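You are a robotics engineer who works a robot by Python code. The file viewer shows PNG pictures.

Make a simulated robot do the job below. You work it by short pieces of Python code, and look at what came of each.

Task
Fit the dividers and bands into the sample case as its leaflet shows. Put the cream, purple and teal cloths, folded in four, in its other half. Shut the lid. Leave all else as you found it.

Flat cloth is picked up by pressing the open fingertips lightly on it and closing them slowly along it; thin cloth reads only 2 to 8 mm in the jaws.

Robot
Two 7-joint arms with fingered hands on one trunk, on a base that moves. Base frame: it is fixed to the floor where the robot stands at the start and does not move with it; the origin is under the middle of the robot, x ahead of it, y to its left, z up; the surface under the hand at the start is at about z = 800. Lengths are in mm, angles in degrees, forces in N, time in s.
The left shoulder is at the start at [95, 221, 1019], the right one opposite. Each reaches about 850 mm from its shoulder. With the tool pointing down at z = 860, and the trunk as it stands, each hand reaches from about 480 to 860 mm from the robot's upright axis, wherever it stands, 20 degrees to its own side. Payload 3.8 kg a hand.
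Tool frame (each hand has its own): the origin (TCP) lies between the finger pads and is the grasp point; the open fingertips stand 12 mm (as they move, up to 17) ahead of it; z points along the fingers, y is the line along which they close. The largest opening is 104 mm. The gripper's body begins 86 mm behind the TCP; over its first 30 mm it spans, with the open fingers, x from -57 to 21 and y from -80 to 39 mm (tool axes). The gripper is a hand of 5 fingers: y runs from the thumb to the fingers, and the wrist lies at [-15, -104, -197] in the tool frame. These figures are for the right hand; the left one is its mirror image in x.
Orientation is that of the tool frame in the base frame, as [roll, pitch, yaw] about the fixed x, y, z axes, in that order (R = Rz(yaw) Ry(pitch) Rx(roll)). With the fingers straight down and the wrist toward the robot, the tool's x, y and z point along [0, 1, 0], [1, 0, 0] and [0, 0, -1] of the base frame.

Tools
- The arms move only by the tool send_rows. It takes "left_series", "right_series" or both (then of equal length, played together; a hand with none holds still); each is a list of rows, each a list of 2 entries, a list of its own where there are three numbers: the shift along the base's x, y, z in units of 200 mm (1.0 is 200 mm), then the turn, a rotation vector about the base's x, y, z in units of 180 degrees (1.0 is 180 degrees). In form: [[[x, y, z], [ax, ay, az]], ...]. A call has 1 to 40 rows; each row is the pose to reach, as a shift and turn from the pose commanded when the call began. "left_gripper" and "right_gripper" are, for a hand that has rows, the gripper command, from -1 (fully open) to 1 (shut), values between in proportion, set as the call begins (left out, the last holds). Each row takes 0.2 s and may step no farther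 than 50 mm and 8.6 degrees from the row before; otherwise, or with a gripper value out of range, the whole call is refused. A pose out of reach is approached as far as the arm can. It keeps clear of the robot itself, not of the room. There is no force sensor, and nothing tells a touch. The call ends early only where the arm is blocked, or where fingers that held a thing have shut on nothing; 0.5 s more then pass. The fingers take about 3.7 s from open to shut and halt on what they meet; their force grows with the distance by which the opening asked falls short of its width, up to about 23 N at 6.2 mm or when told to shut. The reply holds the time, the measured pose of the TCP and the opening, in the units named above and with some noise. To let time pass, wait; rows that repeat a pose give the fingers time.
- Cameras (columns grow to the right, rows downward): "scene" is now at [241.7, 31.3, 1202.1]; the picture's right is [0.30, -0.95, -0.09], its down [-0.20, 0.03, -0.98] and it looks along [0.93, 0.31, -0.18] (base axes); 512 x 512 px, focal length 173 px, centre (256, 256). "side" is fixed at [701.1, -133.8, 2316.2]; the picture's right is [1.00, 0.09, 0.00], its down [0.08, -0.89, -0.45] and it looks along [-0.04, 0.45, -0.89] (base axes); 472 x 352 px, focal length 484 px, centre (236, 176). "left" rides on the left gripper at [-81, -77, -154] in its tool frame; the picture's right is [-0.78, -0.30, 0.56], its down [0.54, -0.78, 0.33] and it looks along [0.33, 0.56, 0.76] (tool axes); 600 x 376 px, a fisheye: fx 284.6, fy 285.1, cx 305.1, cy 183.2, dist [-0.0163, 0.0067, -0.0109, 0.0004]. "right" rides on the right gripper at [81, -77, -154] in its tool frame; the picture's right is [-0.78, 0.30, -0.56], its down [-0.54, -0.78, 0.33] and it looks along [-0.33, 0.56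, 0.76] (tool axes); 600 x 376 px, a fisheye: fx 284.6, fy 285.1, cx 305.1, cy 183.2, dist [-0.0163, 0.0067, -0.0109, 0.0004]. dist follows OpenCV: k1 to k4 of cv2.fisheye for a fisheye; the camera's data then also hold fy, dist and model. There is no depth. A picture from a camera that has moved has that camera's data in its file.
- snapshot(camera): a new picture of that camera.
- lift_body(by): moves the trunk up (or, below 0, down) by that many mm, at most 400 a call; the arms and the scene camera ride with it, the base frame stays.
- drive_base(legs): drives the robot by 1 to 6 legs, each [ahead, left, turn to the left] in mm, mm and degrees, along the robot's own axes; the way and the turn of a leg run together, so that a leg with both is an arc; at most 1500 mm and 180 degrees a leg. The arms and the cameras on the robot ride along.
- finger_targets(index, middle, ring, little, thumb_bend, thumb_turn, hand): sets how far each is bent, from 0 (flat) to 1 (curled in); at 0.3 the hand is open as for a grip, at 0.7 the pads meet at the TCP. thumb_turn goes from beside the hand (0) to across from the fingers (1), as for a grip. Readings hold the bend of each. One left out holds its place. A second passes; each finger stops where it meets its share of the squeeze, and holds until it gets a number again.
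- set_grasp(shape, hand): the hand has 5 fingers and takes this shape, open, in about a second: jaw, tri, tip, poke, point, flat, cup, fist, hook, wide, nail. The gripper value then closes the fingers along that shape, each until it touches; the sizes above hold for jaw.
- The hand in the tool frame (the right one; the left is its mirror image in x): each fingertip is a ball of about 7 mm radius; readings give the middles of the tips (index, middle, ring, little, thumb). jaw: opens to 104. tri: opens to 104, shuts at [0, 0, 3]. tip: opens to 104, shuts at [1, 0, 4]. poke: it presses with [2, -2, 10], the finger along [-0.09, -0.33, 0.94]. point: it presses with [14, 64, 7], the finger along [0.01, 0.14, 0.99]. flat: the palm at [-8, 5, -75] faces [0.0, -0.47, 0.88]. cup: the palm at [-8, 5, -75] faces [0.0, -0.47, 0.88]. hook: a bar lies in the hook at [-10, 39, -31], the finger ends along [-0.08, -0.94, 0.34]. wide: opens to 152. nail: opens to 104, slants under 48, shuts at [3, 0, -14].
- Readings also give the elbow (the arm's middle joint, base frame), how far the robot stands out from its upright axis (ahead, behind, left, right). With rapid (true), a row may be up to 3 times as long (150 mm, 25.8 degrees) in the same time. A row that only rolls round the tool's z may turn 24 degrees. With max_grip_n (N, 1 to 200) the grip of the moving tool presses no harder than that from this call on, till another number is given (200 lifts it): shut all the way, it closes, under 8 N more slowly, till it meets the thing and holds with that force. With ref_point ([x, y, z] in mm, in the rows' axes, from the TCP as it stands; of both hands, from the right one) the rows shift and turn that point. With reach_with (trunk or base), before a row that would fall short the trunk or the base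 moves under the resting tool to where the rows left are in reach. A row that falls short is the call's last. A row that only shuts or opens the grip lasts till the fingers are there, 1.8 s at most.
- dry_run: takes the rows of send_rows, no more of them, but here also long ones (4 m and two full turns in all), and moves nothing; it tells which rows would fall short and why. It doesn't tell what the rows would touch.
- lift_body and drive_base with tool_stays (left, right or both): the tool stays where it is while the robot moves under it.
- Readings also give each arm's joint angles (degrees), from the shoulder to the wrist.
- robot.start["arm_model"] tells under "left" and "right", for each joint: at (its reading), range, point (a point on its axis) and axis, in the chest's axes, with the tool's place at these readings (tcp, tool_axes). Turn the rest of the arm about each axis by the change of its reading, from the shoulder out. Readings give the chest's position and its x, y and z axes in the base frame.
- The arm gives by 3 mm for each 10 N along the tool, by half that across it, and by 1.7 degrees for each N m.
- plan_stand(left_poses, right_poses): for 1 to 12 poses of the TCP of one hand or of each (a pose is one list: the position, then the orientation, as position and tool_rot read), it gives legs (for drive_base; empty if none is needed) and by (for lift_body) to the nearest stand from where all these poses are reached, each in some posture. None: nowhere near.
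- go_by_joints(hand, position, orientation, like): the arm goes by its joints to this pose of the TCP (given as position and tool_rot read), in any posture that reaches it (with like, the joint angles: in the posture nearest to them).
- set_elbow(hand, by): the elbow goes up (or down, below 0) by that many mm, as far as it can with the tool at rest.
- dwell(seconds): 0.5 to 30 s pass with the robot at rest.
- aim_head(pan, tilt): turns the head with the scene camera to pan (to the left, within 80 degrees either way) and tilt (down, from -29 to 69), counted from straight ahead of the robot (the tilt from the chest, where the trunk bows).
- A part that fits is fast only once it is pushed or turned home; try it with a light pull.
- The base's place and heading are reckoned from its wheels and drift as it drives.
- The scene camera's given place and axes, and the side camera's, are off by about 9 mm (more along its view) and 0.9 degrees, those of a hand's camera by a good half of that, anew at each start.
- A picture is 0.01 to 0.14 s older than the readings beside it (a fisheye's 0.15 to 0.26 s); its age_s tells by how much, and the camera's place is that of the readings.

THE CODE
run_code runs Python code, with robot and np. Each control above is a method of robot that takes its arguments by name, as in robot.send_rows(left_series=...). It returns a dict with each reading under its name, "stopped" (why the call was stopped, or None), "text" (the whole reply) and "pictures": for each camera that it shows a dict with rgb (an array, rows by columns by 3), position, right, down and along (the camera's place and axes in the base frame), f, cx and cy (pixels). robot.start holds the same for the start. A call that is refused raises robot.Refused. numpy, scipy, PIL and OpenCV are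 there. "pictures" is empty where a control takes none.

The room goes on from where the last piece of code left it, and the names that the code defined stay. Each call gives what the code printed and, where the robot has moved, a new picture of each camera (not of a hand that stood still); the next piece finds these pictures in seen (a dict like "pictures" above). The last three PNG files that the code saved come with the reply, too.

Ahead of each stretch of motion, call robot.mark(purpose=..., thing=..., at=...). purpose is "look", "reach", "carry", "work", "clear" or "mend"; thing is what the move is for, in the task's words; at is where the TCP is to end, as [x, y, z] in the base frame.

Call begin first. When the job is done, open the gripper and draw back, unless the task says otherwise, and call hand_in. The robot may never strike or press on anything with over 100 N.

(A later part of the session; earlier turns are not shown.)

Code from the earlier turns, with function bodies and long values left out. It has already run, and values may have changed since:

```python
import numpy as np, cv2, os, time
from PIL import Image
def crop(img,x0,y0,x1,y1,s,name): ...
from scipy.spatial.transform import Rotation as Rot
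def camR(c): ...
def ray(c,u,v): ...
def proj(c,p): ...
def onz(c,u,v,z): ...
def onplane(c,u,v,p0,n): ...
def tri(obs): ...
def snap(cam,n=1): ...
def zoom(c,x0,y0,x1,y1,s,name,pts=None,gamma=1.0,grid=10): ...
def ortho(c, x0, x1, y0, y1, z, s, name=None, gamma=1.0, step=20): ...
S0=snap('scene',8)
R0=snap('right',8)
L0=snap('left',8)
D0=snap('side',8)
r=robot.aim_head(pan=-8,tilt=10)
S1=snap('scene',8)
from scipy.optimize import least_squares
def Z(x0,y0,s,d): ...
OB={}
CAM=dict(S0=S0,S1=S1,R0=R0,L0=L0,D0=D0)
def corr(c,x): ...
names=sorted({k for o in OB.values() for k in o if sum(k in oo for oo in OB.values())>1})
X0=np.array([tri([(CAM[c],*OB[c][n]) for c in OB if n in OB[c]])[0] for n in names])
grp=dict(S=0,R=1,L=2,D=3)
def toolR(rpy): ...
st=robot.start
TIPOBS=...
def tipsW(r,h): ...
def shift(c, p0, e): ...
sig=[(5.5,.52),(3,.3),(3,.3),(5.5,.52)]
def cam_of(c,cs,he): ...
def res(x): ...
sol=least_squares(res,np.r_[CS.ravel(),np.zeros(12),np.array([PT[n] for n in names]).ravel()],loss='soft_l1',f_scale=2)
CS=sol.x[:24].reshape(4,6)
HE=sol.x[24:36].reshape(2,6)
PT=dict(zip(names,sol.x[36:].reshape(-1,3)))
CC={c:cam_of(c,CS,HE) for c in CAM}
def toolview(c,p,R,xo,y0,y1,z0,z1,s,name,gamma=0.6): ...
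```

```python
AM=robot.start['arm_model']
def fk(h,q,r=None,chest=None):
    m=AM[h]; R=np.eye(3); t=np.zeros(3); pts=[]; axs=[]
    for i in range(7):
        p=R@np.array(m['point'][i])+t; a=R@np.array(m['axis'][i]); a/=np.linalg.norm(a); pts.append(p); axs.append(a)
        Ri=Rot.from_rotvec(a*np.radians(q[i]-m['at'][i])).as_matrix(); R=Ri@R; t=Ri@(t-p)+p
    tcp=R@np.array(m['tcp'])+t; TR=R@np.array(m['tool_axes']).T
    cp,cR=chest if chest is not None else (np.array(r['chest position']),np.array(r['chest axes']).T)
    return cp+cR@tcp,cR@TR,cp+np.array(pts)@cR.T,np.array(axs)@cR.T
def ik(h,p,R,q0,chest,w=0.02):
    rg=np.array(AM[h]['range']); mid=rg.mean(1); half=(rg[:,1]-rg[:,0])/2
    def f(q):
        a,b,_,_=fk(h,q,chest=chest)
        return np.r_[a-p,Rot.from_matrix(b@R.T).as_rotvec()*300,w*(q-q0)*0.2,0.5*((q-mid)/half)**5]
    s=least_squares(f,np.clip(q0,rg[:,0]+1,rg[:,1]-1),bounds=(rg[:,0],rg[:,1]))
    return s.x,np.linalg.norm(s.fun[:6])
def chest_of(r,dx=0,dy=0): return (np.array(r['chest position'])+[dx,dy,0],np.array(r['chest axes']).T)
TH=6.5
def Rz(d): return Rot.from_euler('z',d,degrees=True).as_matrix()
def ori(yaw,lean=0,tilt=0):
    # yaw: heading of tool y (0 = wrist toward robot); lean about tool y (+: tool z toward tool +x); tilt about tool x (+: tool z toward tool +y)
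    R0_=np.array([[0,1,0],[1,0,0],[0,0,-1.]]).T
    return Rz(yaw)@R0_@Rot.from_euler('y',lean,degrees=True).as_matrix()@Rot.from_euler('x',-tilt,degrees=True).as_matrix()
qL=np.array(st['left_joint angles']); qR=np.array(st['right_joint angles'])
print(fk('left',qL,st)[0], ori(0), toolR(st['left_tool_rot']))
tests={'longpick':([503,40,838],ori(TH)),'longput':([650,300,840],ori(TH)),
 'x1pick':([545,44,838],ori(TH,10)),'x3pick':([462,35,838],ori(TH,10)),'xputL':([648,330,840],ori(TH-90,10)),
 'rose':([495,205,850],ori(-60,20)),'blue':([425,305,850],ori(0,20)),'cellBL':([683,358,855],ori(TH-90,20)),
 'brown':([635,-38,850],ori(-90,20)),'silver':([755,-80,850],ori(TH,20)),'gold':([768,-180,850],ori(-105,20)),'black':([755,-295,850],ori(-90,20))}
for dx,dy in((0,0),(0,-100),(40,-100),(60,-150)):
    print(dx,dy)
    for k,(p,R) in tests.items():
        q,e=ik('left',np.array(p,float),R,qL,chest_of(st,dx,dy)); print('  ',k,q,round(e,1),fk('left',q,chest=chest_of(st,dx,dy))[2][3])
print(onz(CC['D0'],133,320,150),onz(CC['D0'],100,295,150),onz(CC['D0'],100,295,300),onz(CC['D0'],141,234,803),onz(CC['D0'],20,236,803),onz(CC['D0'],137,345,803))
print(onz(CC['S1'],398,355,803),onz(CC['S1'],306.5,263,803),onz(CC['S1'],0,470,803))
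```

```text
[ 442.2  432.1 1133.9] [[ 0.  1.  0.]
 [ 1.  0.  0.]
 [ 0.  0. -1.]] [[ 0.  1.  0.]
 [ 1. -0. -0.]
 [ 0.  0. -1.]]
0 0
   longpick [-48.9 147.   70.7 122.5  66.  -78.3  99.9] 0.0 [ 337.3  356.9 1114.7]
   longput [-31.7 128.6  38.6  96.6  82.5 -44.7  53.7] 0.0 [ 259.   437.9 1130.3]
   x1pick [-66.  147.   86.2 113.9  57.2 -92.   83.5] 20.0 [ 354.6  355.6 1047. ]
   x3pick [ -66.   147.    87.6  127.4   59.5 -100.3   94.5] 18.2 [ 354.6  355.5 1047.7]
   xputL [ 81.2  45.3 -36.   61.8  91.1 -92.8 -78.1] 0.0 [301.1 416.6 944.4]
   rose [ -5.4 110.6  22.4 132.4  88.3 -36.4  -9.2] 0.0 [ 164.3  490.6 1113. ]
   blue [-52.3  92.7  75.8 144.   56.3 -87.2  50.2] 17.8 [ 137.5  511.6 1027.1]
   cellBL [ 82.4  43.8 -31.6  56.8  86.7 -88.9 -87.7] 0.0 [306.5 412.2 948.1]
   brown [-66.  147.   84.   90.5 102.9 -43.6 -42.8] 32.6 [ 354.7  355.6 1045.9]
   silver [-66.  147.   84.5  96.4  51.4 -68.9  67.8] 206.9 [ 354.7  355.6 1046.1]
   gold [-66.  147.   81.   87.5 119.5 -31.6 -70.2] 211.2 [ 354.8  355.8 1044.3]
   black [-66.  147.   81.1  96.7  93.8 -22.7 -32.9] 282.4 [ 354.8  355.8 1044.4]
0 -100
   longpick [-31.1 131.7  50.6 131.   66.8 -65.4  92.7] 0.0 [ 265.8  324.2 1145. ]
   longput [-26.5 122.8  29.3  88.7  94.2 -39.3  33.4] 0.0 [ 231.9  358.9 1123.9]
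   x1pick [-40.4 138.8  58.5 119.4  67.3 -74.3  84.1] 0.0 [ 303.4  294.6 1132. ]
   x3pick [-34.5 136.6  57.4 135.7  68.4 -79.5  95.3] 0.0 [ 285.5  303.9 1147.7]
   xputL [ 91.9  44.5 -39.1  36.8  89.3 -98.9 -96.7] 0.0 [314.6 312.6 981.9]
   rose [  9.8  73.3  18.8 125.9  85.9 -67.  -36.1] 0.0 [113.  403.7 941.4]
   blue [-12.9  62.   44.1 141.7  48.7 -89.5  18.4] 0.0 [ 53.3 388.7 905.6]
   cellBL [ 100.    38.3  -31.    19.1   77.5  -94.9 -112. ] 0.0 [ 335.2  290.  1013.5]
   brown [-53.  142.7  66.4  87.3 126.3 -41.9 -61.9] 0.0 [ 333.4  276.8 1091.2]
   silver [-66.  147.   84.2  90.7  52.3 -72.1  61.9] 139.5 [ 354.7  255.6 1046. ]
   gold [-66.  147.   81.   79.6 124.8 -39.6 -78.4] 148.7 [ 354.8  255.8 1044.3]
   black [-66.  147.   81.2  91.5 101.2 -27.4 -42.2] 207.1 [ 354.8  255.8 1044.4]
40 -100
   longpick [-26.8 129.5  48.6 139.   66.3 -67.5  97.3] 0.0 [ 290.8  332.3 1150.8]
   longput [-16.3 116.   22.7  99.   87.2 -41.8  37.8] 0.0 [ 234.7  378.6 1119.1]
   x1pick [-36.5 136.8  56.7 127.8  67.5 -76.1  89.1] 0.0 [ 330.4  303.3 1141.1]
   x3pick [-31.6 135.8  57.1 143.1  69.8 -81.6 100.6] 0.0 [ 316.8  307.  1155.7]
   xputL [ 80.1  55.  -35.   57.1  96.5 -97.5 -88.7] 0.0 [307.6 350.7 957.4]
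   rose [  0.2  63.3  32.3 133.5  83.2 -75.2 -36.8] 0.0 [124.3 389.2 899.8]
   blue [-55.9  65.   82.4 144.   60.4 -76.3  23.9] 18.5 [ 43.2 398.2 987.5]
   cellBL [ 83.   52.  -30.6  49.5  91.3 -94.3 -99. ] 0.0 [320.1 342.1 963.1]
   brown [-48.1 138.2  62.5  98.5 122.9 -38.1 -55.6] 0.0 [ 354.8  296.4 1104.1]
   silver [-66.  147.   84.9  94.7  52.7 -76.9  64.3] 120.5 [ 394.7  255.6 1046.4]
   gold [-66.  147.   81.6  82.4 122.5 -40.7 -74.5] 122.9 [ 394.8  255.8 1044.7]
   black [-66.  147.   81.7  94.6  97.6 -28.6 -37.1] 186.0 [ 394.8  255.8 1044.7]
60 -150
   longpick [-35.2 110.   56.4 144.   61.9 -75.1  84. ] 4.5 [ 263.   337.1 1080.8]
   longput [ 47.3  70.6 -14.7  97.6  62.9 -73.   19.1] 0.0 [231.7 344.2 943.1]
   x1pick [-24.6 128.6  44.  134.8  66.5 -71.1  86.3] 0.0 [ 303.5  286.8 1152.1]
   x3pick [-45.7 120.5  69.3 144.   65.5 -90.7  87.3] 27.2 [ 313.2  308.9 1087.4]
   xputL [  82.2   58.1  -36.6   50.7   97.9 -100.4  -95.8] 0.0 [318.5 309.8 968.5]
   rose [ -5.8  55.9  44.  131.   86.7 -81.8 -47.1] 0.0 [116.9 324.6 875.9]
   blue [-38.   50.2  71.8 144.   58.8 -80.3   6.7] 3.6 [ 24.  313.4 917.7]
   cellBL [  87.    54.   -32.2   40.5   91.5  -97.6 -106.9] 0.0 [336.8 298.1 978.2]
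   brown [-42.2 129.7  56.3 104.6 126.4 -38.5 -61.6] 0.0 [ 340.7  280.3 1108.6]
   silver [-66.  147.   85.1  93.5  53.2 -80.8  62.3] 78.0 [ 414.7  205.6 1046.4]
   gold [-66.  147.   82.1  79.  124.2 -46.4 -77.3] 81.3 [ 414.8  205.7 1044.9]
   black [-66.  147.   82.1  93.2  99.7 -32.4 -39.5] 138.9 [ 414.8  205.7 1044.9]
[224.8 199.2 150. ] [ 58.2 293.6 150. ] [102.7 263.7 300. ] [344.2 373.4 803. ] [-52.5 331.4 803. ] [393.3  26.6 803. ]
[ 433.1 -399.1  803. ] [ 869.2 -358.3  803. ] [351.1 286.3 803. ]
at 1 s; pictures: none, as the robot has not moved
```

```python
from scipy.spatial.transform import Slerp
from scipy.interpolate import PchipInterpolator
LAST=dict(r)
CMD={h:[np.array(LAST[h+'_position'],float),toolR(LAST[h+'_tool_rot'])] for h in('left','right')}
def meas(h,r=None):
    r=r or LAST; return np.array(r[h+'_position'],float),toolR(r[h+'_tool_rot'])
def ang(Ra,Rb): return np.degrees(Rot.from_matrix(Ra@Rb.T).magnitude())
def dense(start,wps,blend=25):
    # polyline through the way points with rounded corners; returns dense positions and rotation vectors (from the start)
    Ps=[start[0]]; Rs=[start[1]]
    for p,R in wps:
        p=np.asarray(p,float); R=Rs[-1] if R is None else R; p0,R0_=Ps[-1],Rs[-1]
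        n=max(2,int(max(np.linalg.norm(p-p0),ang(R,R0_)*5.8)/0.5)); rv=Rot.from_matrix(R@R0_.T).as_rotvec()
        for t in np.arange(1,n+1)/n: Ps.append(p0+(p-p0)*t); Rs.append(Rot.from_rotvec(rv*t).as_matrix()@R0_)
    Ps=np.array(Ps); Q=Rot.from_matrix(np.array(Rs)).as_quat()
    for i in range(1,len(Q)):
        if Q[i]@Q[i-1]<0: Q[i]*=-1
    A=np.c_[Ps,Q]; k=int(blend*2); B=A.copy(); C=np.r_[np.zeros((1,7)),np.cumsum(A,0)]
    for i in range(len(A)):
        w=min(k,i,len(A)-1-i); B[i]=(C[i+w+1]-C[i-w])/(2*w+1)
    return B
def sample(B,v=200,n=None,w=36):
    Rr=Rot.from_quat(B[:,3:]); da=np.degrees((Rr[1:]*Rr[:-1].inv()).magnitude()); dp=np.linalg.norm(np.diff(B[:,:3],axis=0),axis=1)
    s=np.r_[0,np.cumsum(np.maximum(dp/(v*.2),da/(w*.2))+1e-9)]
    if n is None: n=int(np.ceil(s[-1]))+(2 if s[-1]>1.5 else 1 if s[-1]>0.6 else 0)
    n=max(n,1); k=np.arange(1,n+1); wt=np.minimum(1,np.minimum(k,n+1-k)/2.5); t=np.cumsum(wt)/wt.sum()*s[-1]
    out=[]
    for x in t:
        b=np.array([np.interp(x,s,B[:,j]) for j in range(7)]); out.append((b[:3],Rot.from_quat(b[3:]).as_matrix()))
    return out
def path(h,wps,v=200,n=None,blend=25,start=None,w=36): return sample(dense(start or CMD[h],wps,blend),v,n,w)
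def rows(h,poses):
    p0,R0_=CMD[h]; return [[((p-p0)/200).tolist(),(Rot.from_matrix(R@R0_.T).as_rotvec()/np.pi).tolist()] for p,R in poses]
def dry(**kw):
    a={h+'_series':rows(h,[(np.asarray(p,float),R) for p,R in ps]) for h,ps in kw.items()}
    r=robot.dry_run(**a); return r['text']
def brief(r,hs=('left','right')):
    print('t',r['t'],'stopped',r['stopped'])
    for h in hs:
        p,R=meas(h,r); print(h,p,'err',p-CMD[h][0],np.degrees(Rot.from_matrix(R@CMD[h][1].T).as_rotvec()),'grip',r[h+'_grip_width'],r[h+'_shape'],'q',r[h+'_joint angles'],'elbow',r[h+'_elbow'])
LOG=[]
def send(left=None,right=None,lg=None,rg=None,quiet=False,**kw):
    global LAST
    a={}; d={h:ps for h,ps in(('left',left),('right',right)) if ps is not None}
    n=max(len(p) for p in d.values())
    for h in d: d[h]=list(d[h])+[d[h][-1]]*(n-len(d[h])); a[h+'_series']=rows(h,d[h])
    if lg is not None: a['left_gripper']=float(lg)
    if rg is not None: a['right_gripper']=float(rg)
    r=robot.send_rows(**a,**kw); LAST=dict(r)
    for h in d:
        CMD[h]=[np.array(d[h][-1][0],float),d[h][-1][1]]
    if not quiet or r['stopped']: brief(r,tuple(d))
    if r['stopped']: print(r['text'][:600])
    return r
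def gv(w): return 1-2*w/104.
for lean in(0,15):
  print(dry(left=[([480,150,960],ori(TH,lean)),([503,40,900],ori(TH,lean)),([503,40,838],ori(TH,lean)),([503,40,920],ori(TH,lean)),([650,300,920],ori(TH,lean)),([650,300,840],ori(TH,lean))]))
  print(dry(left=[([480,150,960],ori(TH,lean)),([462,35,900],ori(TH,lean)),([462,35,838],ori(TH,lean)),([462,35,920],ori(TH,lean)),([648,330,920],ori(TH-90,lean)),([648,330,840],ori(TH-90,lean))]))
print(dry(right=[([503,40,900],ori(TH)),([503,40,838],ori(TH)),([503,40,920],ori(TH)),([650,300,920],ori(TH)),([650,300,840],ori(TH))]))
```

```text
every row is in reach
left fingertips at the last pose, as now bent (base frame): [[708.0, 300.0, 837.0], [707.0, 317.0, 836.0], [706.0, 334.0, 840.0], [701.0, 349.0, 859.0], [591.0, 293.0, 838.0]]
every row is in reach
left fingertips at the last pose, as now bent (base frame): [[648.0, 271.0, 837.0], [665.0, 272.0, 836.0], [682.0, 273.0, 840.0], [697.0, 278.0, 859.0], [641.0, 388.0, 838.0]]
left hand would fall short: row 2, 3, 4, 5 (row 2: joint 2 at its end (1 is at the shoulder); short by 47.0 mm and 0.0 degrees; another posture of the arm reaches the last pose; with reach_with the robot looks for a place from which the rows are in reach)
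left fingertips at the last pose, as now bent (base frame): [[708.0, 301.0, 836.0], [707.0, 318.0, 839.0], [706.0, 333.0, 847.0], [702.0, 343.0, 870.0], [591.0, 294.0, 838.0]]
left hand would fall short: row 2, 3, 4 (row 2: joint 2 at its end (1 is at the shoulder); short by 48.0 mm and 0.0 degrees; another posture of the arm reaches the last pose; with reach_with the robot looks for a place from which the rows are in reach)
left fingertips at the last pose, as now bent (base frame): [[649.0, 272.0, 836.0], [666.0, 272.0, 839.0], [681.0, 273.0, 847.0], [690.0, 277.0, 870.0], [641.0, 388.0, 838.0]]
right hand would fall short: row 4, 5 (row 4: joint 2 at its end (1 is at the shoulder); short by 78.0 mm and 0.0 degrees; no clear posture reaches the last pose from here; it does with the base 71.0 mm ahead and 71.0 to the left; with reach_with the robot looks for a place from which the rows are in reach)
right fingertips at the last pose, as now bent (base frame): [[707.0, 313.0, 837.0], [710.0, 296.0, 836.0], [711.0, 279.0, 840.0], [711.0, 264.0, 859.0], [591.0, 293.0, 838.0]]
at 1 s; pictures: scene, side
```

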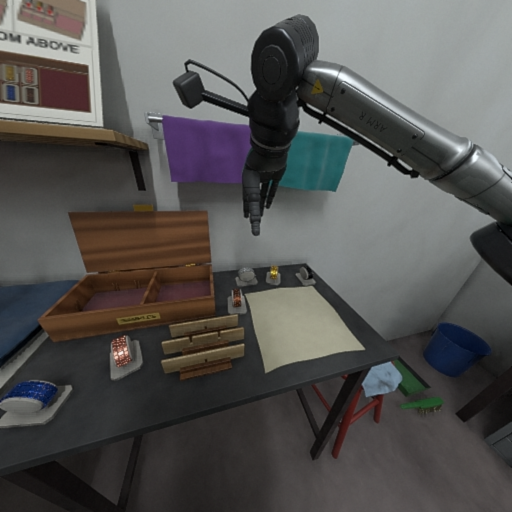

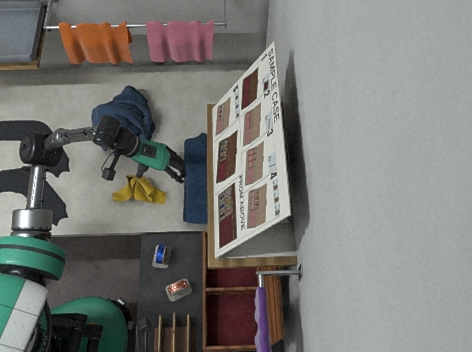

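```python
def ikfam(h,p,R,chest,fam):
    # analytic-like sweep over the elbow circle by several seeds
    rg=np.array(AM[h]['range']); best=[]
    for q0 in fam:
        q,e=ik(h,np.array(p,float),R,np.array(q0,float),chest,w=0.0005)
        best.append((e,np.min(np.minimum(q-rg[:,0],rg[:,1]-q)),q))
    return best
famL=[[110,30,-70,100,100,-90,0],[110,30,-70,100,-80,90,170],[110,30,-70,100,-80,90,-170]]
for dx,dy in((0,0),(40,-60),(60,-150)):
    print(dx,dy)
    for k,(p,R) in tests.items():
        e,m,q=ikfam('left',p,R,chest_of(st,dx,dy),famL[:1])[0]; print('  ',k,np.round(q),round(e,1),round(m),fk('left',q,chest=chest_of(st,dx,dy))[2][3])
print('right')
testsR={'longpick':([503,40,838],ori(TH)),'longput':([650,300,840],ori(TH)),
 'x1pick':([545,44,838],ori(TH,-10)),'x3pick':([462,35,838],ori(TH,-10)),'xputL':([648,330,840],ori(TH+90,-20)),
 'rose':([495,205,850],ori(120,-20)),'blue':([425,305,850],ori(0,-20)),'cellBL':([683,358,855],ori(TH+90,-25)),'cellBR':([696,245,855],ori(TH+90,-25)),
 'brown':([635,-38,850],ori(90,-25)),'silver':([755,-80,850],ori(TH,-25)),'gold':([768,-180,850],ori(75,-25)),'black':([755,-295,850],ori(90,-25))}
for dx,dy in((0,0),(80,0),(100,40)):
    print(dx,dy)
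    for k,(p,R) in testsR.items():
        e,m,q=ikfam('right',p,R,chest_of(st,dx,dy),[qR])[0]; print('  ',k,np.round(q),round(e,1),round(m),fk('right',q,chest=chest_of(st,dx,dy))[2][3])
```

```text
0 0
   longpick [ 123.   35. -102.  123.   62.  -84.   97.] 0.0 21 [ 343.3  364.3 1083.1]
   longput [100.  62. -78.  97.  62. -68.  45.] 0.0 47 [ 259.3  464.2 1004.5]
   x1pick [ 126.   26. -106.  110.   66.  -86.   89.] 0.0 29 [ 358.3  324.5 1098.2]
   x3pick [ 133.   25. -109.  124.   71.  -89.  102.] 0.0 20 [ 348.5  318.5 1131.1]
   xputL [ 96.  53. -67.  62. 112. -82. -80.] 0.0 33 [290.6 438.6 992.2]
   rose [ 83.  80. -60. 132.  78. -57. -12.] 0.0 12 [ 170.1  504.4 1000.7]
   blue [ 35.  75.  -9. 144.  49. -98.  42.] 17.9 0 [146.9 502.3 952.2]
   cellBL [ 94.  52. -60.  57. 107. -79. -89.] 0.0 36 [294.5 434.4 988.1]
   brown [ 96.  23. -71.  81.  85. -62. -44.] 0.0 46 [371.1 310.8 974.3]
   silver [109. -23. -90.  18.  51. -75.  45.] 40.2 0 [ 352.2   79.8 1027.5]
   gold [106. -19. -68.  11. 101. -61. -90.] 70.8 4 [ 362.8  100.8 1024. ]
   black [108. -23. -90.  21. 108. -43. -60.] 95.3 0 [ 352.4   79.8 1020.1]
40 -60
   longpick [ 123.   50. -101.  136.   60.  -86.   95.] 0.0 8 [ 339.9  365.4 1069.5]
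   longput [ 95.  74. -72. 103.  65. -66.  39.] 0.0 41 [ 244.   433.4 1003.7]
   x1pick [ 127.   40. -106.  124.   63.  -88.   89.] 0.0 20 [ 365.7  327.7 1091.9]
   x3pick [ 135.   39. -109.  139.   69.  -91.  103.] 0.0 5 [ 358.4  321.2 1122.6]
   xputL [ 95.  63. -67.  66. 115. -84. -85.] 0.0 31 [290.8 408.9 995.5]
   rose [ 82.  99. -62. 137.  92. -48. -26.] 0.0 7 [ 124.2  453.8 1039.8]
   blue [ 32. 143. -25. 144.  74. -34.  54.] 35.3 0 [ 102.5  346.3 1244.6]
   cellBL [ 92.  61. -59.  60. 111. -82. -93.] 0.0 33 [297.7 403.9 989.7]
   brown [ 94.  37. -69.  97.  87. -62. -41.] 0.0 47 [379.4 316.8 970.8]
   silver [110. -10. -92.  38.  53. -84.  50.] 0.0 13 [ 416.9   80.  1033.3]
   gold [107. -15. -69.  11. 105. -68. -92.] 21.6 8 [ 409.9   58.3 1027.7]
   black [109. -23. -90.  17. 112. -51. -64.] 37.6 0 [ 392.3   19.8 1025.7]
60 -150
   longpick [ 61.  64. -39. 144.  49. -99.  68.] 4.6 0 [272.3 324.5 928.1]
   longput [ 85.  82. -63.  98.  73. -61.  24.] 0.0 46 [ 221.2  357.  1006.8]
   x1pick [ 121.   62. -100.  135.   57.  -88.   77.] 0.0 9 [ 314.7  315.4 1051.7]
   x3pick [ 170.   41. -144.  144.   77.  -66.   96.] 27.3 0 [ 282.6  251.5 1212.5]
   xputL [101.  64. -75.  51. 120. -91. -99.] 0.0 24 [ 307.3  322.1 1010.1]
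   rose [103. 111. -82. 131. 106. -52. -51.] 0.0 13 [  78.8  354.5 1028.9]
   blue [ 72. 134. -62. 144.  70. -43.  27.] 3.7 0 [  11.7  298.  1138.1]
   cellBL [ 100.   60.  -67.   40.  116.  -90. -109.] 0.0 25 [ 324.8  310.6 1008.7]
   brown [ 89.  52. -64. 105.  94. -64. -50.] 0.0 39 [347.9 286.5 967.3]
   silver [ 116.   12. -100.   68.   60.  -84.   58.] 0.0 31 [ 444.   105.3 1059.1]
   gold [101.   6. -67.  39. 101. -73. -84.] 0.0 29 [448.   74.4 999.7]
   black [106.  -6. -80.  37.  99. -57. -58.] 0.0 17 [ 442.5   11.3 1017.4]
right
0 0
   longpick [ 124.   23. -102.  115. -116.   77.  -89.] 0.0 29 [ 365.4 -309.2 1092.3]
   longput [ 109.  -23.  -90.   43. -123.   66. -114.] 61.0 0 [ 352.4  -79.7 1024.3]
   x1pick [ 125.   14. -105.  101. -113.   80.  -98.] 0.0 35 [ 373.5 -264.3 1101.6]
   x3pick [ 131.   16. -106.  118. -110.   83.  -85.] 0.0 26 [ 362.5 -273.2 1128.4]
   xputL [ 129.  -21. -128.   62.  -90.   12. -172.] 118.6 0 [ 346.6  -93.7 1101.3]
   rose [ 151.  -13. -139.   81. -154.  -36. -111.] 0.0 8 [ 313.7 -134.6 1195. ]
   blue [ 115.  -23.  -90.   77. -119.  101.  -92.] 88.6 0 [ 350.5  -79.7 1050.8]
   cellBL [ 127.  -23. -127.   56.  -96.   11. -172.] 130.0 0 [ 346.4  -85.3 1087.4]
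   cellBR [ 128.  -22. -147.   38. -164.  -35.  -92.] 44.1 0 [ 351.6  -96.3 1088.7]
   brown [ 147.   21. -147.   93. -164.  -19. -114.] 35.9 0 [ 325.9 -310.1 1177.2]
   silver [ 117.    6. -107.   52. -115.   69. -141.] 0.0 29 [ 385.6 -225.9 1061.6]
   gold [ 140.   30. -147.   87. -110.    2. -172.] 103.6 0 [ 328.2 -355.2 1136.9]
   black [ 108.   19. -147.    2. -164.  -82. -121.] 32.0 0 [ 376.4 -302.1  997.2]
80 0
   longpick [ 129.   22. -103.  128. -114.   81.  -76.] 0.0 16 [ 439.1 -303.3 1117.8]
   longput [ 110.  -23.  -90.   54. -124.   75. -106.] 34.2 0 [ 432.3  -79.7 1028.9]
   x1pick [ 131.   14. -106.  116. -110.   83.  -85.] 0.0 28 [ 444.2 -264.2 1128.3]
   x3pick [ 137.   12. -104.  129. -105.   86.  -72.] 0.0 15 [ 432.5 -253.8 1156.5]
   xputL [ 132.  -19. -121.   70.  -90.   19. -172.] 81.8 0 [ 425.   -99.7 1114.2]
   rose [ 159.  -11. -133.   99. -149.  -25. -113.] 0.0 11 [ 365.4 -145.3 1229.4]
   blue [ 119.  -23.  -90.   87. -111.  103.  -82.] 99.0 0 [ 427.   -79.7 1071.8]
   cellBL [ 130.  -23. -122.   63.  -93.   17. -172.] 91.9 0 [ 420.2  -83.9 1104.8]
   cellBR [ 140.  -12. -131.   79.  -90.    7. -172.] 74.4 0 [ 423.  -139.3 1153.6]
   brown [ 158.   26. -147.  119. -105.    4. -172.] 40.9 0 [ 366.6 -336.8 1209.1]
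   silver [ 123.   18. -108.   82. -118.   77. -126.] 0.0 38 [ 453.4 -286.8 1085.6]
   gold [ 147.   38. -147.  102. -112.    9. -172.] 80.7 0 [ 376.2 -389.1 1151.3]
   black [ 108.   22. -147.    2. -164.  -91. -121.] 72.2 0 [ 452.4 -315.   998. ]
100 40
   longpick [ 130.   30. -103.  137. -115.   82.  -76.] 0.0 7 [ 444.7 -303.7 1113.2]
   longput [ 113.  -22.  -93.   56. -119.   78. -104.] 0.0 1 [ 452.7  -42.  1042.3]
   x1pick [ 132.   22. -106.  126. -111.   84.  -84.] 0.0 18 [ 454.5 -263.7 1129.1]
   x3pick [ 138.   19. -105.  139. -105.   87.  -70.] 0.0 5 [ 444.4 -249.8 1158.1]
   xputL [ 134.  -14. -120.   79.  -90.   19. -172.] 65.3 0 [ 449.6  -87.6 1131.9]
   rose [ 162.   -4. -133.  109. -147.  -22. -117.] 0.0 8 [ 378.3 -139.4 1244.7]
   blue [ 121.  -23.  -90.   90. -108.  106.  -78.] 72.5 0 [ 445.8  -39.7 1077.3]
   cellBL [ 135.  -19. -124.   71.  -90.   15. -172.] 72.9 0 [ 439.3  -60.9 1129.4]
   cellBR [ 144.   -7. -133.   88.  -90.    5. -172.] 61.5 0 [ 437.7 -124.3 1174.5]
   brown [ 158.   36. -147.  126. -111.    9. -172.] 49.4 0 [ 369.7 -341.3 1192.3]
   silver [ 124.   27. -108.   92. -120.   78. -125.] 0.0 37 [ 459.  -290.5 1086.8]
   gold [ 147.   46. -147.  107. -118.   11. -172.] 90.2 0 [ 375.5 -379.7 1138.2]
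   black [ 108.   26. -147.    2. -164.  -94. -124.] 74.4 0 [ 464.1 -296.6  997.5]
at 1 s; pictures: none, as the robot has not moved
```

```python
ch=chest_of(LAST)
pA=np.array([500,60,950.]); 
qA,e=ik('left',pA,ori(TH),np.array([123,35,-102,123,62,-84,97.]),ch,w=0.0005); print(qA,e)
for t in np.linspace(0,1,9):
    p,R,pts,_=fk('left',qL+(qA-qL)*t,chest=ch); print(round(t,2),p,R[:,2],'elb',pts[3],'wr',pts[5])
print(dry(right=path('right',[([450,-400,1060],ori(0))])))
```

```text
[136.   38.9 -95.4 120.1  78.6 -88.   87.3] 0.00024827229817239656
0.0 [ 442.2  432.1 1134. ] [ 0. -0. -1.] elb [  87.1  496.6 1120.2] wr [ 336.   447.1 1330.2]
0.12 [ 453.1  435.6 1084.8] [-0.  -0.2 -1. ] elb [  93.9  509.2 1075.7] wr [ 349.9  473.3 1279.6]
0.25 [ 475.3  406.8 1042.4] [-0.  -0.3 -0.9] elb [ 117.8  513.3 1038. ] wr [ 377.9  467.2 1234.5]
0.38 [ 500.3  351.2 1013.4] [-0.1 -0.4 -0.9] elb [ 154.7  508.6 1013.2] wr [ 411.7  429.2 1203.3]
0.5 [518.9 278.7 997.7] [-0.1 -0.4 -0.9] elb [ 198.7  495.6 1005.6] wr [ 439.7  365.1 1188.1]
0.62 [524.9 201.5 989.5] [-0.2 -0.4 -0.9] elb [ 242.5  475.  1016.3] wr [ 452.1  284.3 1184.1]
0.75 [518.8 132.2 981.1] [-0.2 -0.3 -0.9] elb [ 279.5  448.3 1044.1] wr [ 445.1  198.9 1181.5]
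0.88 [507.3  82.4 967.5] [-0.1 -0.2 -1. ] elb [ 304.   416.6 1085.2] wr [ 422.6  121.6 1170.7]
1.0 [500.  60. 950.] [-0.  0. -1.] elb [ 312.3  381.6 1134.4] wr [ 394.6   63.1 1147.2]
every row is in reach
right fingertips at the last pose, as now bent (base frame): [[508.0, -394.0, 1057.0], [509.0, -411.0, 1056.0], [509.0, -428.0, 1060.0], [507.0, -443.0, 1079.0], [391.0, -400.0, 1058.0]]
at 1 s; pictures: scene, side
```

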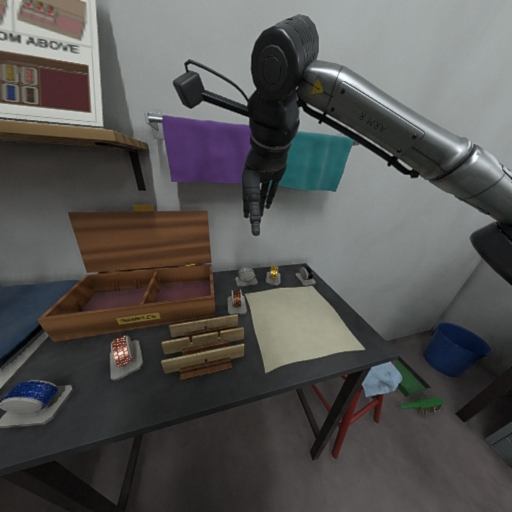

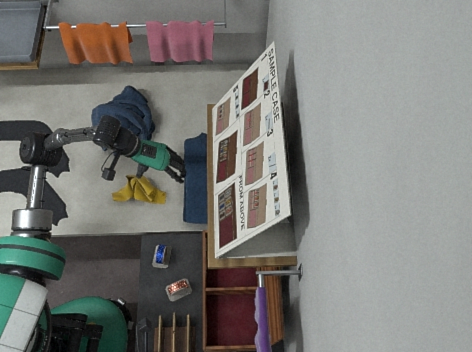

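```python
def rpy(R): return Rot.from_matrix(R).as_euler('xyz',degrees=True).tolist()
def upd(r):
    global LAST
    LAST=dict(r); return r
def joints(h,p,R,like):
    r=upd(robot.go_by_joints(hand=h,position=list(map(float,p)),orientation=rpy(R),like=list(map(float,like)))); CMD[h]=[np.array(p,float),R]; brief(r,(h,)); return r
VIEWS={}
def view(h,name,n=6):
    c=snap(h,n); p,R=meas(h); c['tp']=p; c['tR']=R; c['tips']=np.array(LAST[h+'_fingertips']); c['cmd']=(CMD[h][0].copy(),CMD[h][1].copy()); VIEWS[name]=c; return c
robot.mark(purpose='clear',thing='room over the dividers',at=[450,-400,1060])
send(right=path('right',[([450,-400,1060],ori(0))]))
robot.mark(purpose='reach',thing='long divider',at=[500,60,950])
r=upd(robot.set_grasp(shape='tri',hand='left')); print(r['left_fingertips'],r['left_bend'],r['left_grip_width'])
r=joints('left',pA,ori(TH),qA)
print(r['text'])
L1=view('left','L1'); S2=snap('scene',6)
zoom(L1,0,0,600,376,2.2,'a.png',gamma=0.7,grid=20)
```

```text
t 4.0 stopped None
right [ 449.5 -399.9 1060.4] err [-0.5  0.1  0.4] [-0.1 -0.   0.2] grip 103.6 jaw q [121.1, 89.6, -59.8, 112.2, -87.5, 96.3, -157.6] elbow [118.0, -512.8, 1040.2]
[[-8.0, 57.6, 2.9], [8.6, 58.7, 4.4], [24.8, -6.9, -51.7], [37.5, -8.4, -56.3], [-0.3, -59.2, 2.3]] [0.31, 0.3, 0.93, 0.93, 0.3, 0.97] 102.1
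t 9.2 stopped None
left [499.5  60.  950.3] err [-0.5  0.   0.3] [ 0.1  0.  -0.1] grip 102.1 tri q [132.2, 39.1, -92.0, 120.3, 76.6, -90.5, 86.8] elbow [317.0, 382.3, 1123.8]
t: 9.2
left_position: [499.5, 60.0, 950.3]
left_tool_rot: [180.0, -0.1, 96.4]
left_grip_width: 102.1
left_shape: tri
left_bend: [0.31, 0.3, 0.95, 0.96, 0.3, 0.97]
left_fingertips: [[-8.0, 57.6, 2.9], [8.6, 58.7, 4.4], [25.7, -8.5, -56.7], [35.8, -8.1, -62.0], [-0.2, -60.2, 1.6]]
left_joint angles: [132.2, 39.1, -92.0, 120.3, 76.6, -90.5, 86.8]
left_elbow: [317.0, 382.3, 1123.8]
right_position: [449.6, -400.3, 1060.0]
right_tool_rot: [180.0, 0.2, 90.2]
right_grip_width: 103.6
right_shape: jaw
right_bend: [0.3, 0.3, 0.3, 0.3, 0.3, 0.97]
right_fingertips: [[6.3, 58.8, 2.9], [-11.0, 58.6, 3.8], [-28.1, 58.7, 0.2], [-43.2, 56.8, -19.1], [-0.1, -59.2, 1.2]]
right_joint angles: [120.7, 89.9, -60.0, 112.4, -87.6, 95.9, -157.6]
right_elbow: [116.0, -513.0, 1042.1]
trunk travel left (down, up): [-114.0, 342.0]
robot x, y, heading: [-2.2, -0.9, -0.4]
stands out: [580.0, 320.0, 440.0, 580.0]
chest position: [56.5, -0.1, 1032.8]
chest axes: [[0.9548, 0.0, -0.2972], [0.0, 1.0, 0.0001], [0.2972, -0.0001, 0.9548]]
head pan, tilt: [-8.1, 10.0]
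at 9 s; pictures: scene, right, left, side, a.png
```

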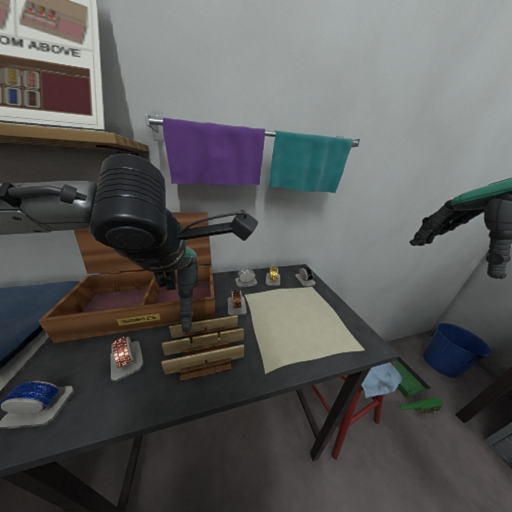

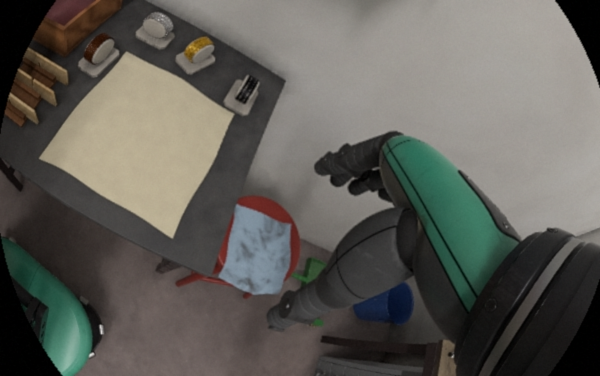

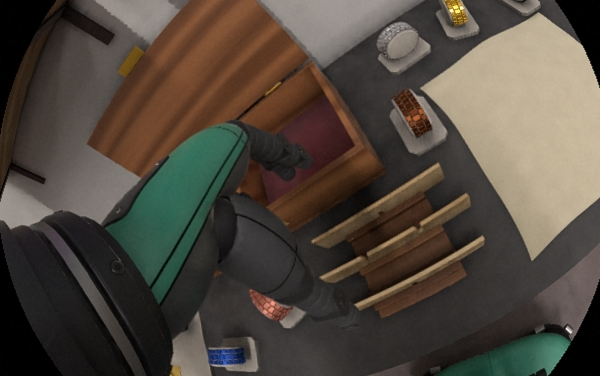

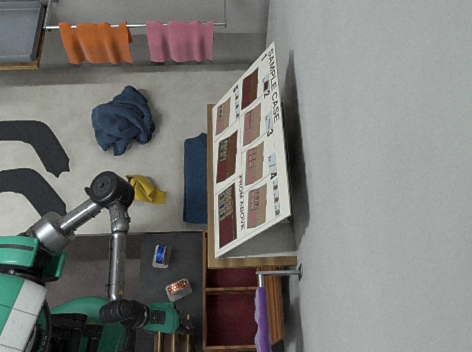

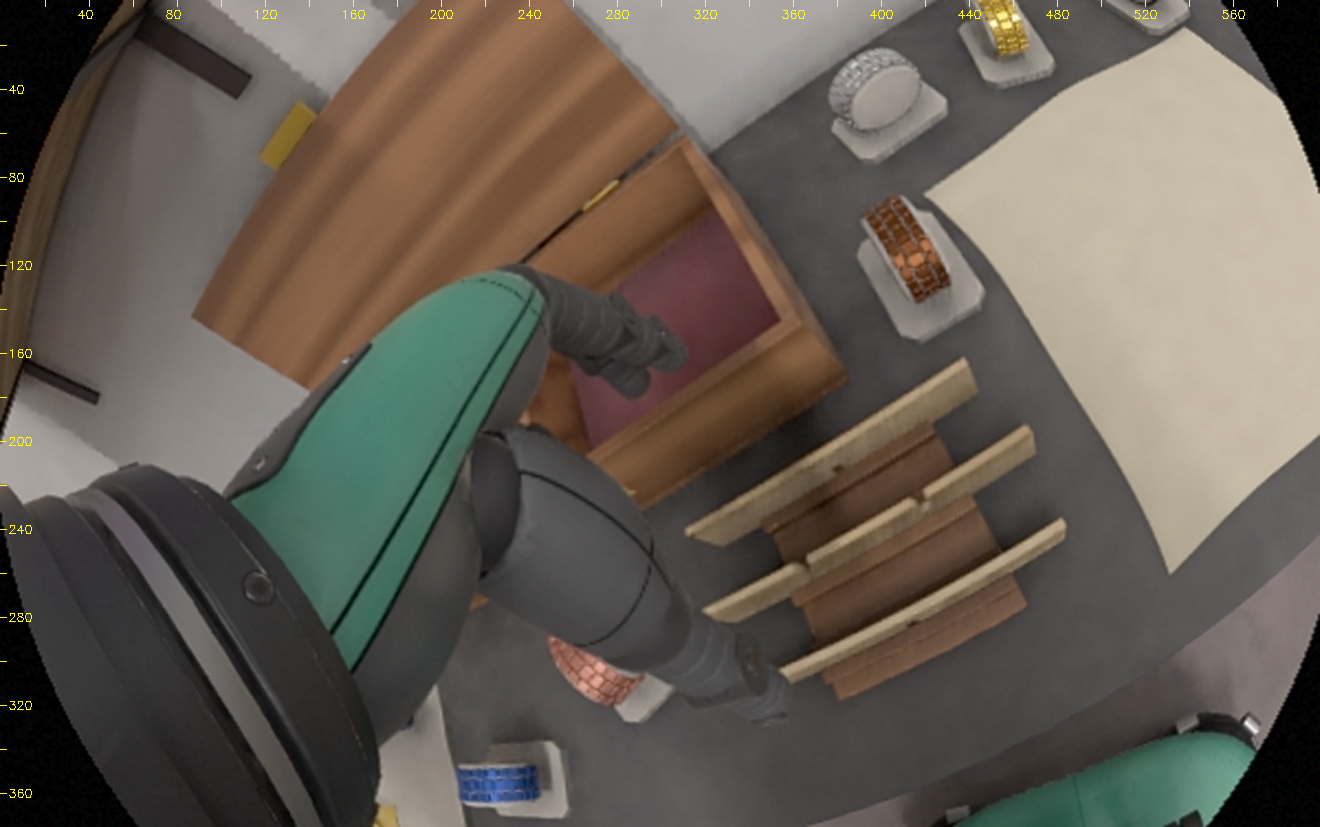

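```python
R1=view('right','R1')
c=corr(L1,CS[2])
zoom(L1,300,130,500,330,6,'a.png',pts=proj(c,np.array([PT[n] for n in('d1L','d1R','d2L','d2R','d3L','d3R','rkL','rkR','FR','bFR')])),gamma=0.8)
zoom(L1,260,0,560,170,4.4,'b.png',pts=proj(c,np.array([PT[n] for n in('BR','hR','FR','cBL')])),gamma=0.8)
zoom(R1,0,0,300,260,4.4,'c.png',pts=proj(corr(R1,CS[1]),np.array([PT[n] for n in('d1R','d2R','d3R','rkR','FR','bFR','cBL','cFL')])),gamma=0.8)
```

```text
at 9 s; pictures: a.png, b.png, c.png
```

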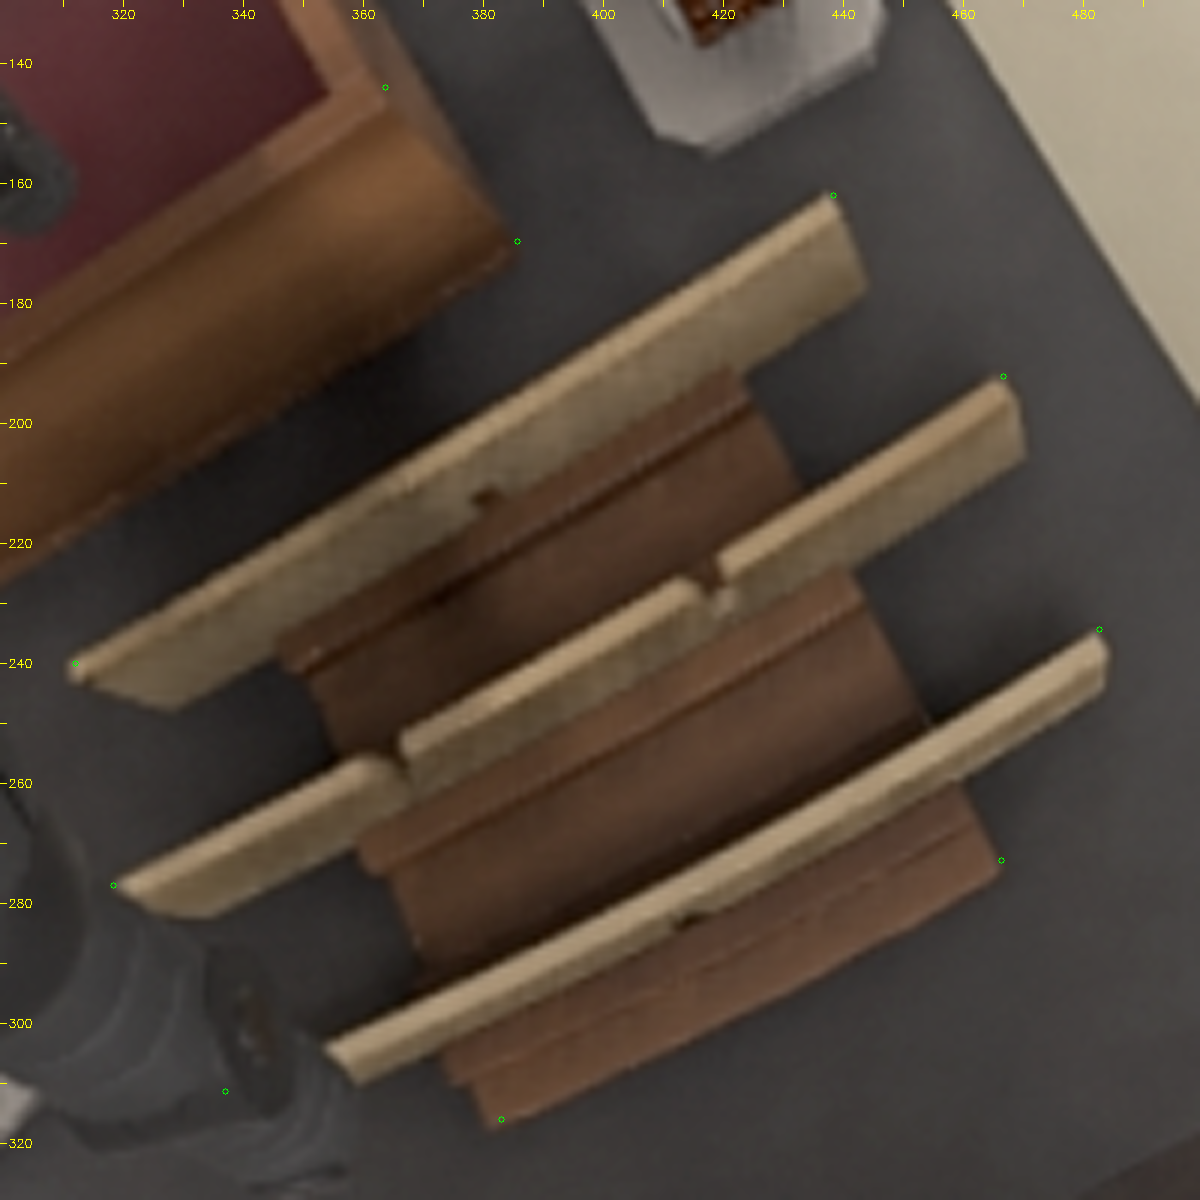

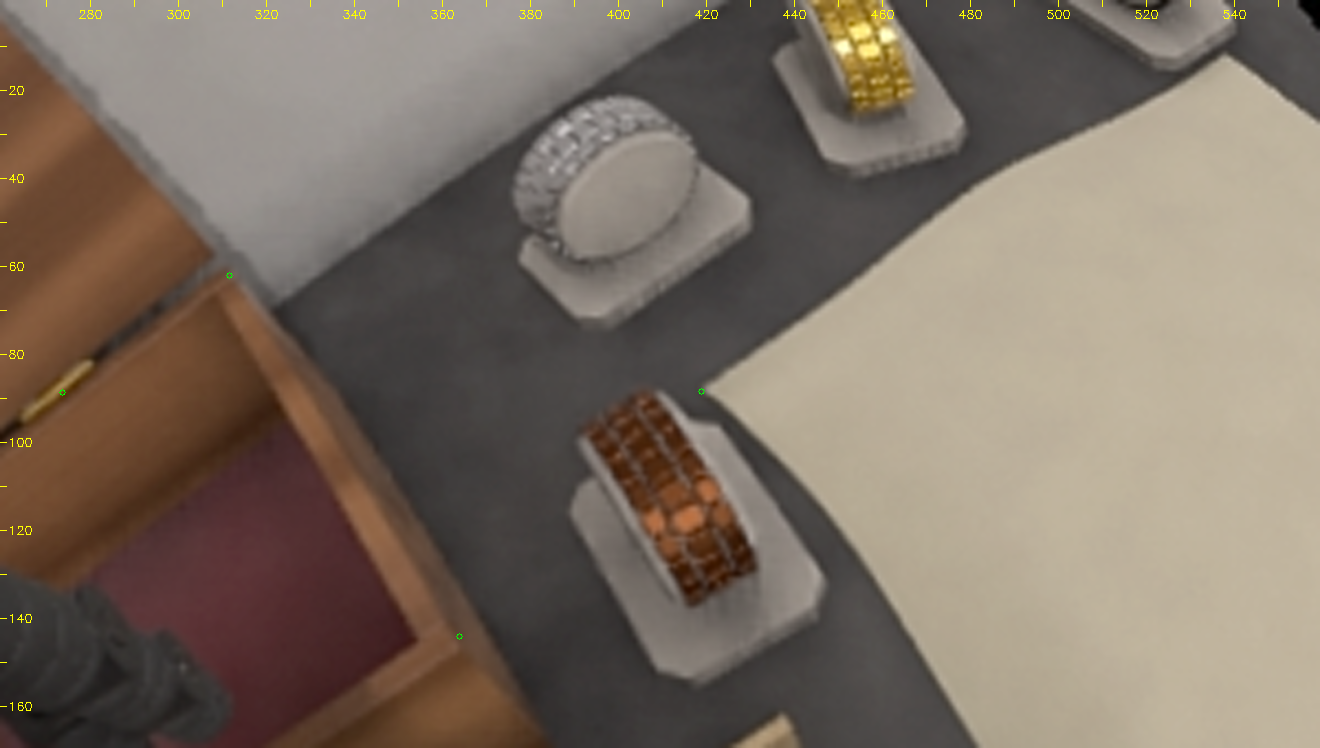

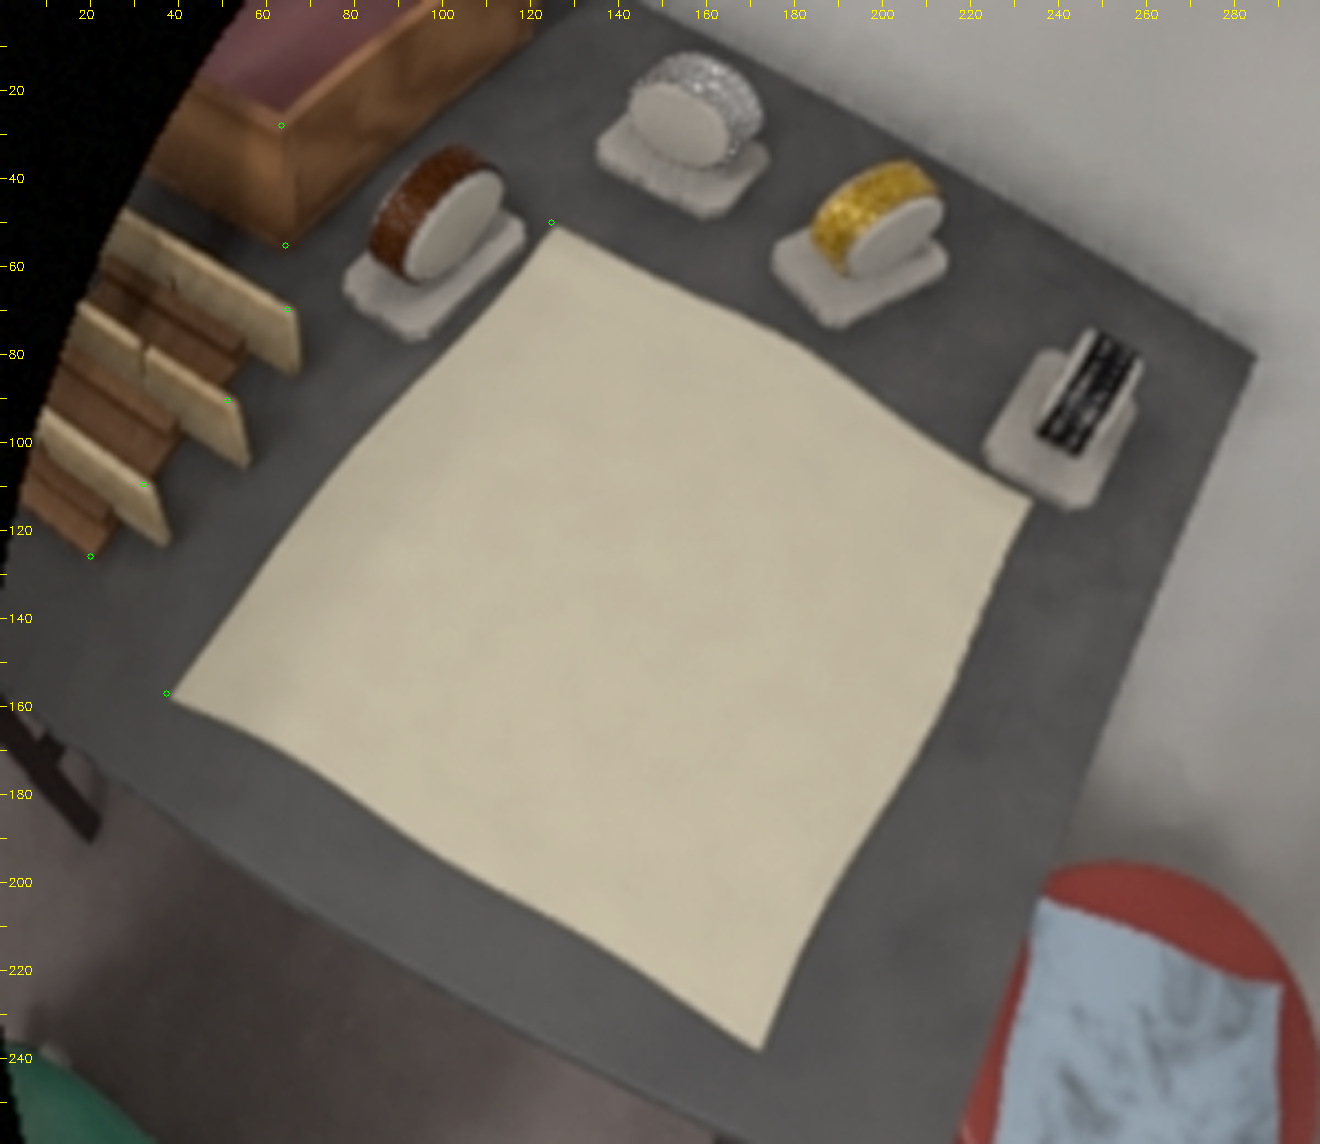

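```python
pd=np.array([503.0,39.7,0])
robot.mark(purpose='reach',thing='long divider',at=[503,40,841])
r=send(left=path('left',[(pd+[0,0,900],ori(TH)),(pd+[0,0,870],ori(TH))],n=9),lg=gv(26))
print(r['left_fingertips'],r['left_bend'])
```

```text
t 11.3 stopped None
left [502.3  39.8 870.5] err [-0.7  0.1  0.5] [ 0.1  0.  -0.1] grip 25.9 tri q [125.9, 35.2, -98.8, 122.0, 66.8, -86.0, 94.6] elbow [339.1, 366.0, 1096.0]
[[-8.5, 19.8, 4.0], [8.3, 19.6, 3.8], [25.2, -6.8, -55.9], [35.8, -8.1, -62.0], [0.2, -21.2, 2.8]] [0.6, 0.6, 0.95, 0.96, 0.6, 1.0]
at 11 s; pictures: scene, left, side
```

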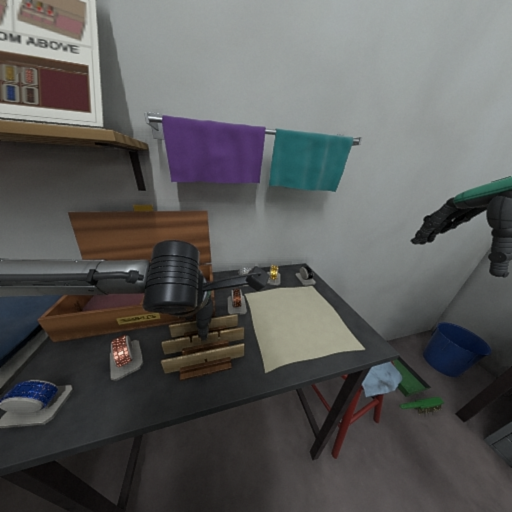

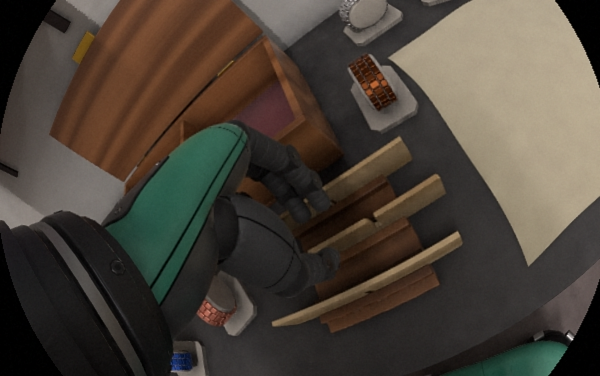

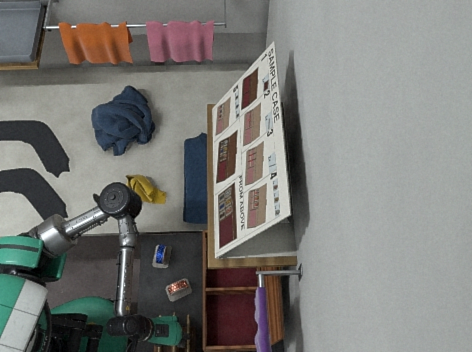

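```python
L2=view('left','L2'); c=corr(L2,CS[2])
T=tipsW(LAST,'left')
zoom(L2,260,120,480,340,5.5,'a.png',pts=proj(c,np.r_[np.array([PT[n] for n in('d1L','d1R','d2L','d2R','d3L','d3R','rkL','rkR','FR','bFR')]),T[[0,1,4]]]),gamma=0.6)
zoom(L2,20,0,450,220,3,'b.png',pts=proj(c,np.array([PT[n] for n in('BR','hR','FR','cBL','BL','lidL','tab')])),gamma=0.7)
```

```text
at 11 s; pictures: a.png, b.png
```

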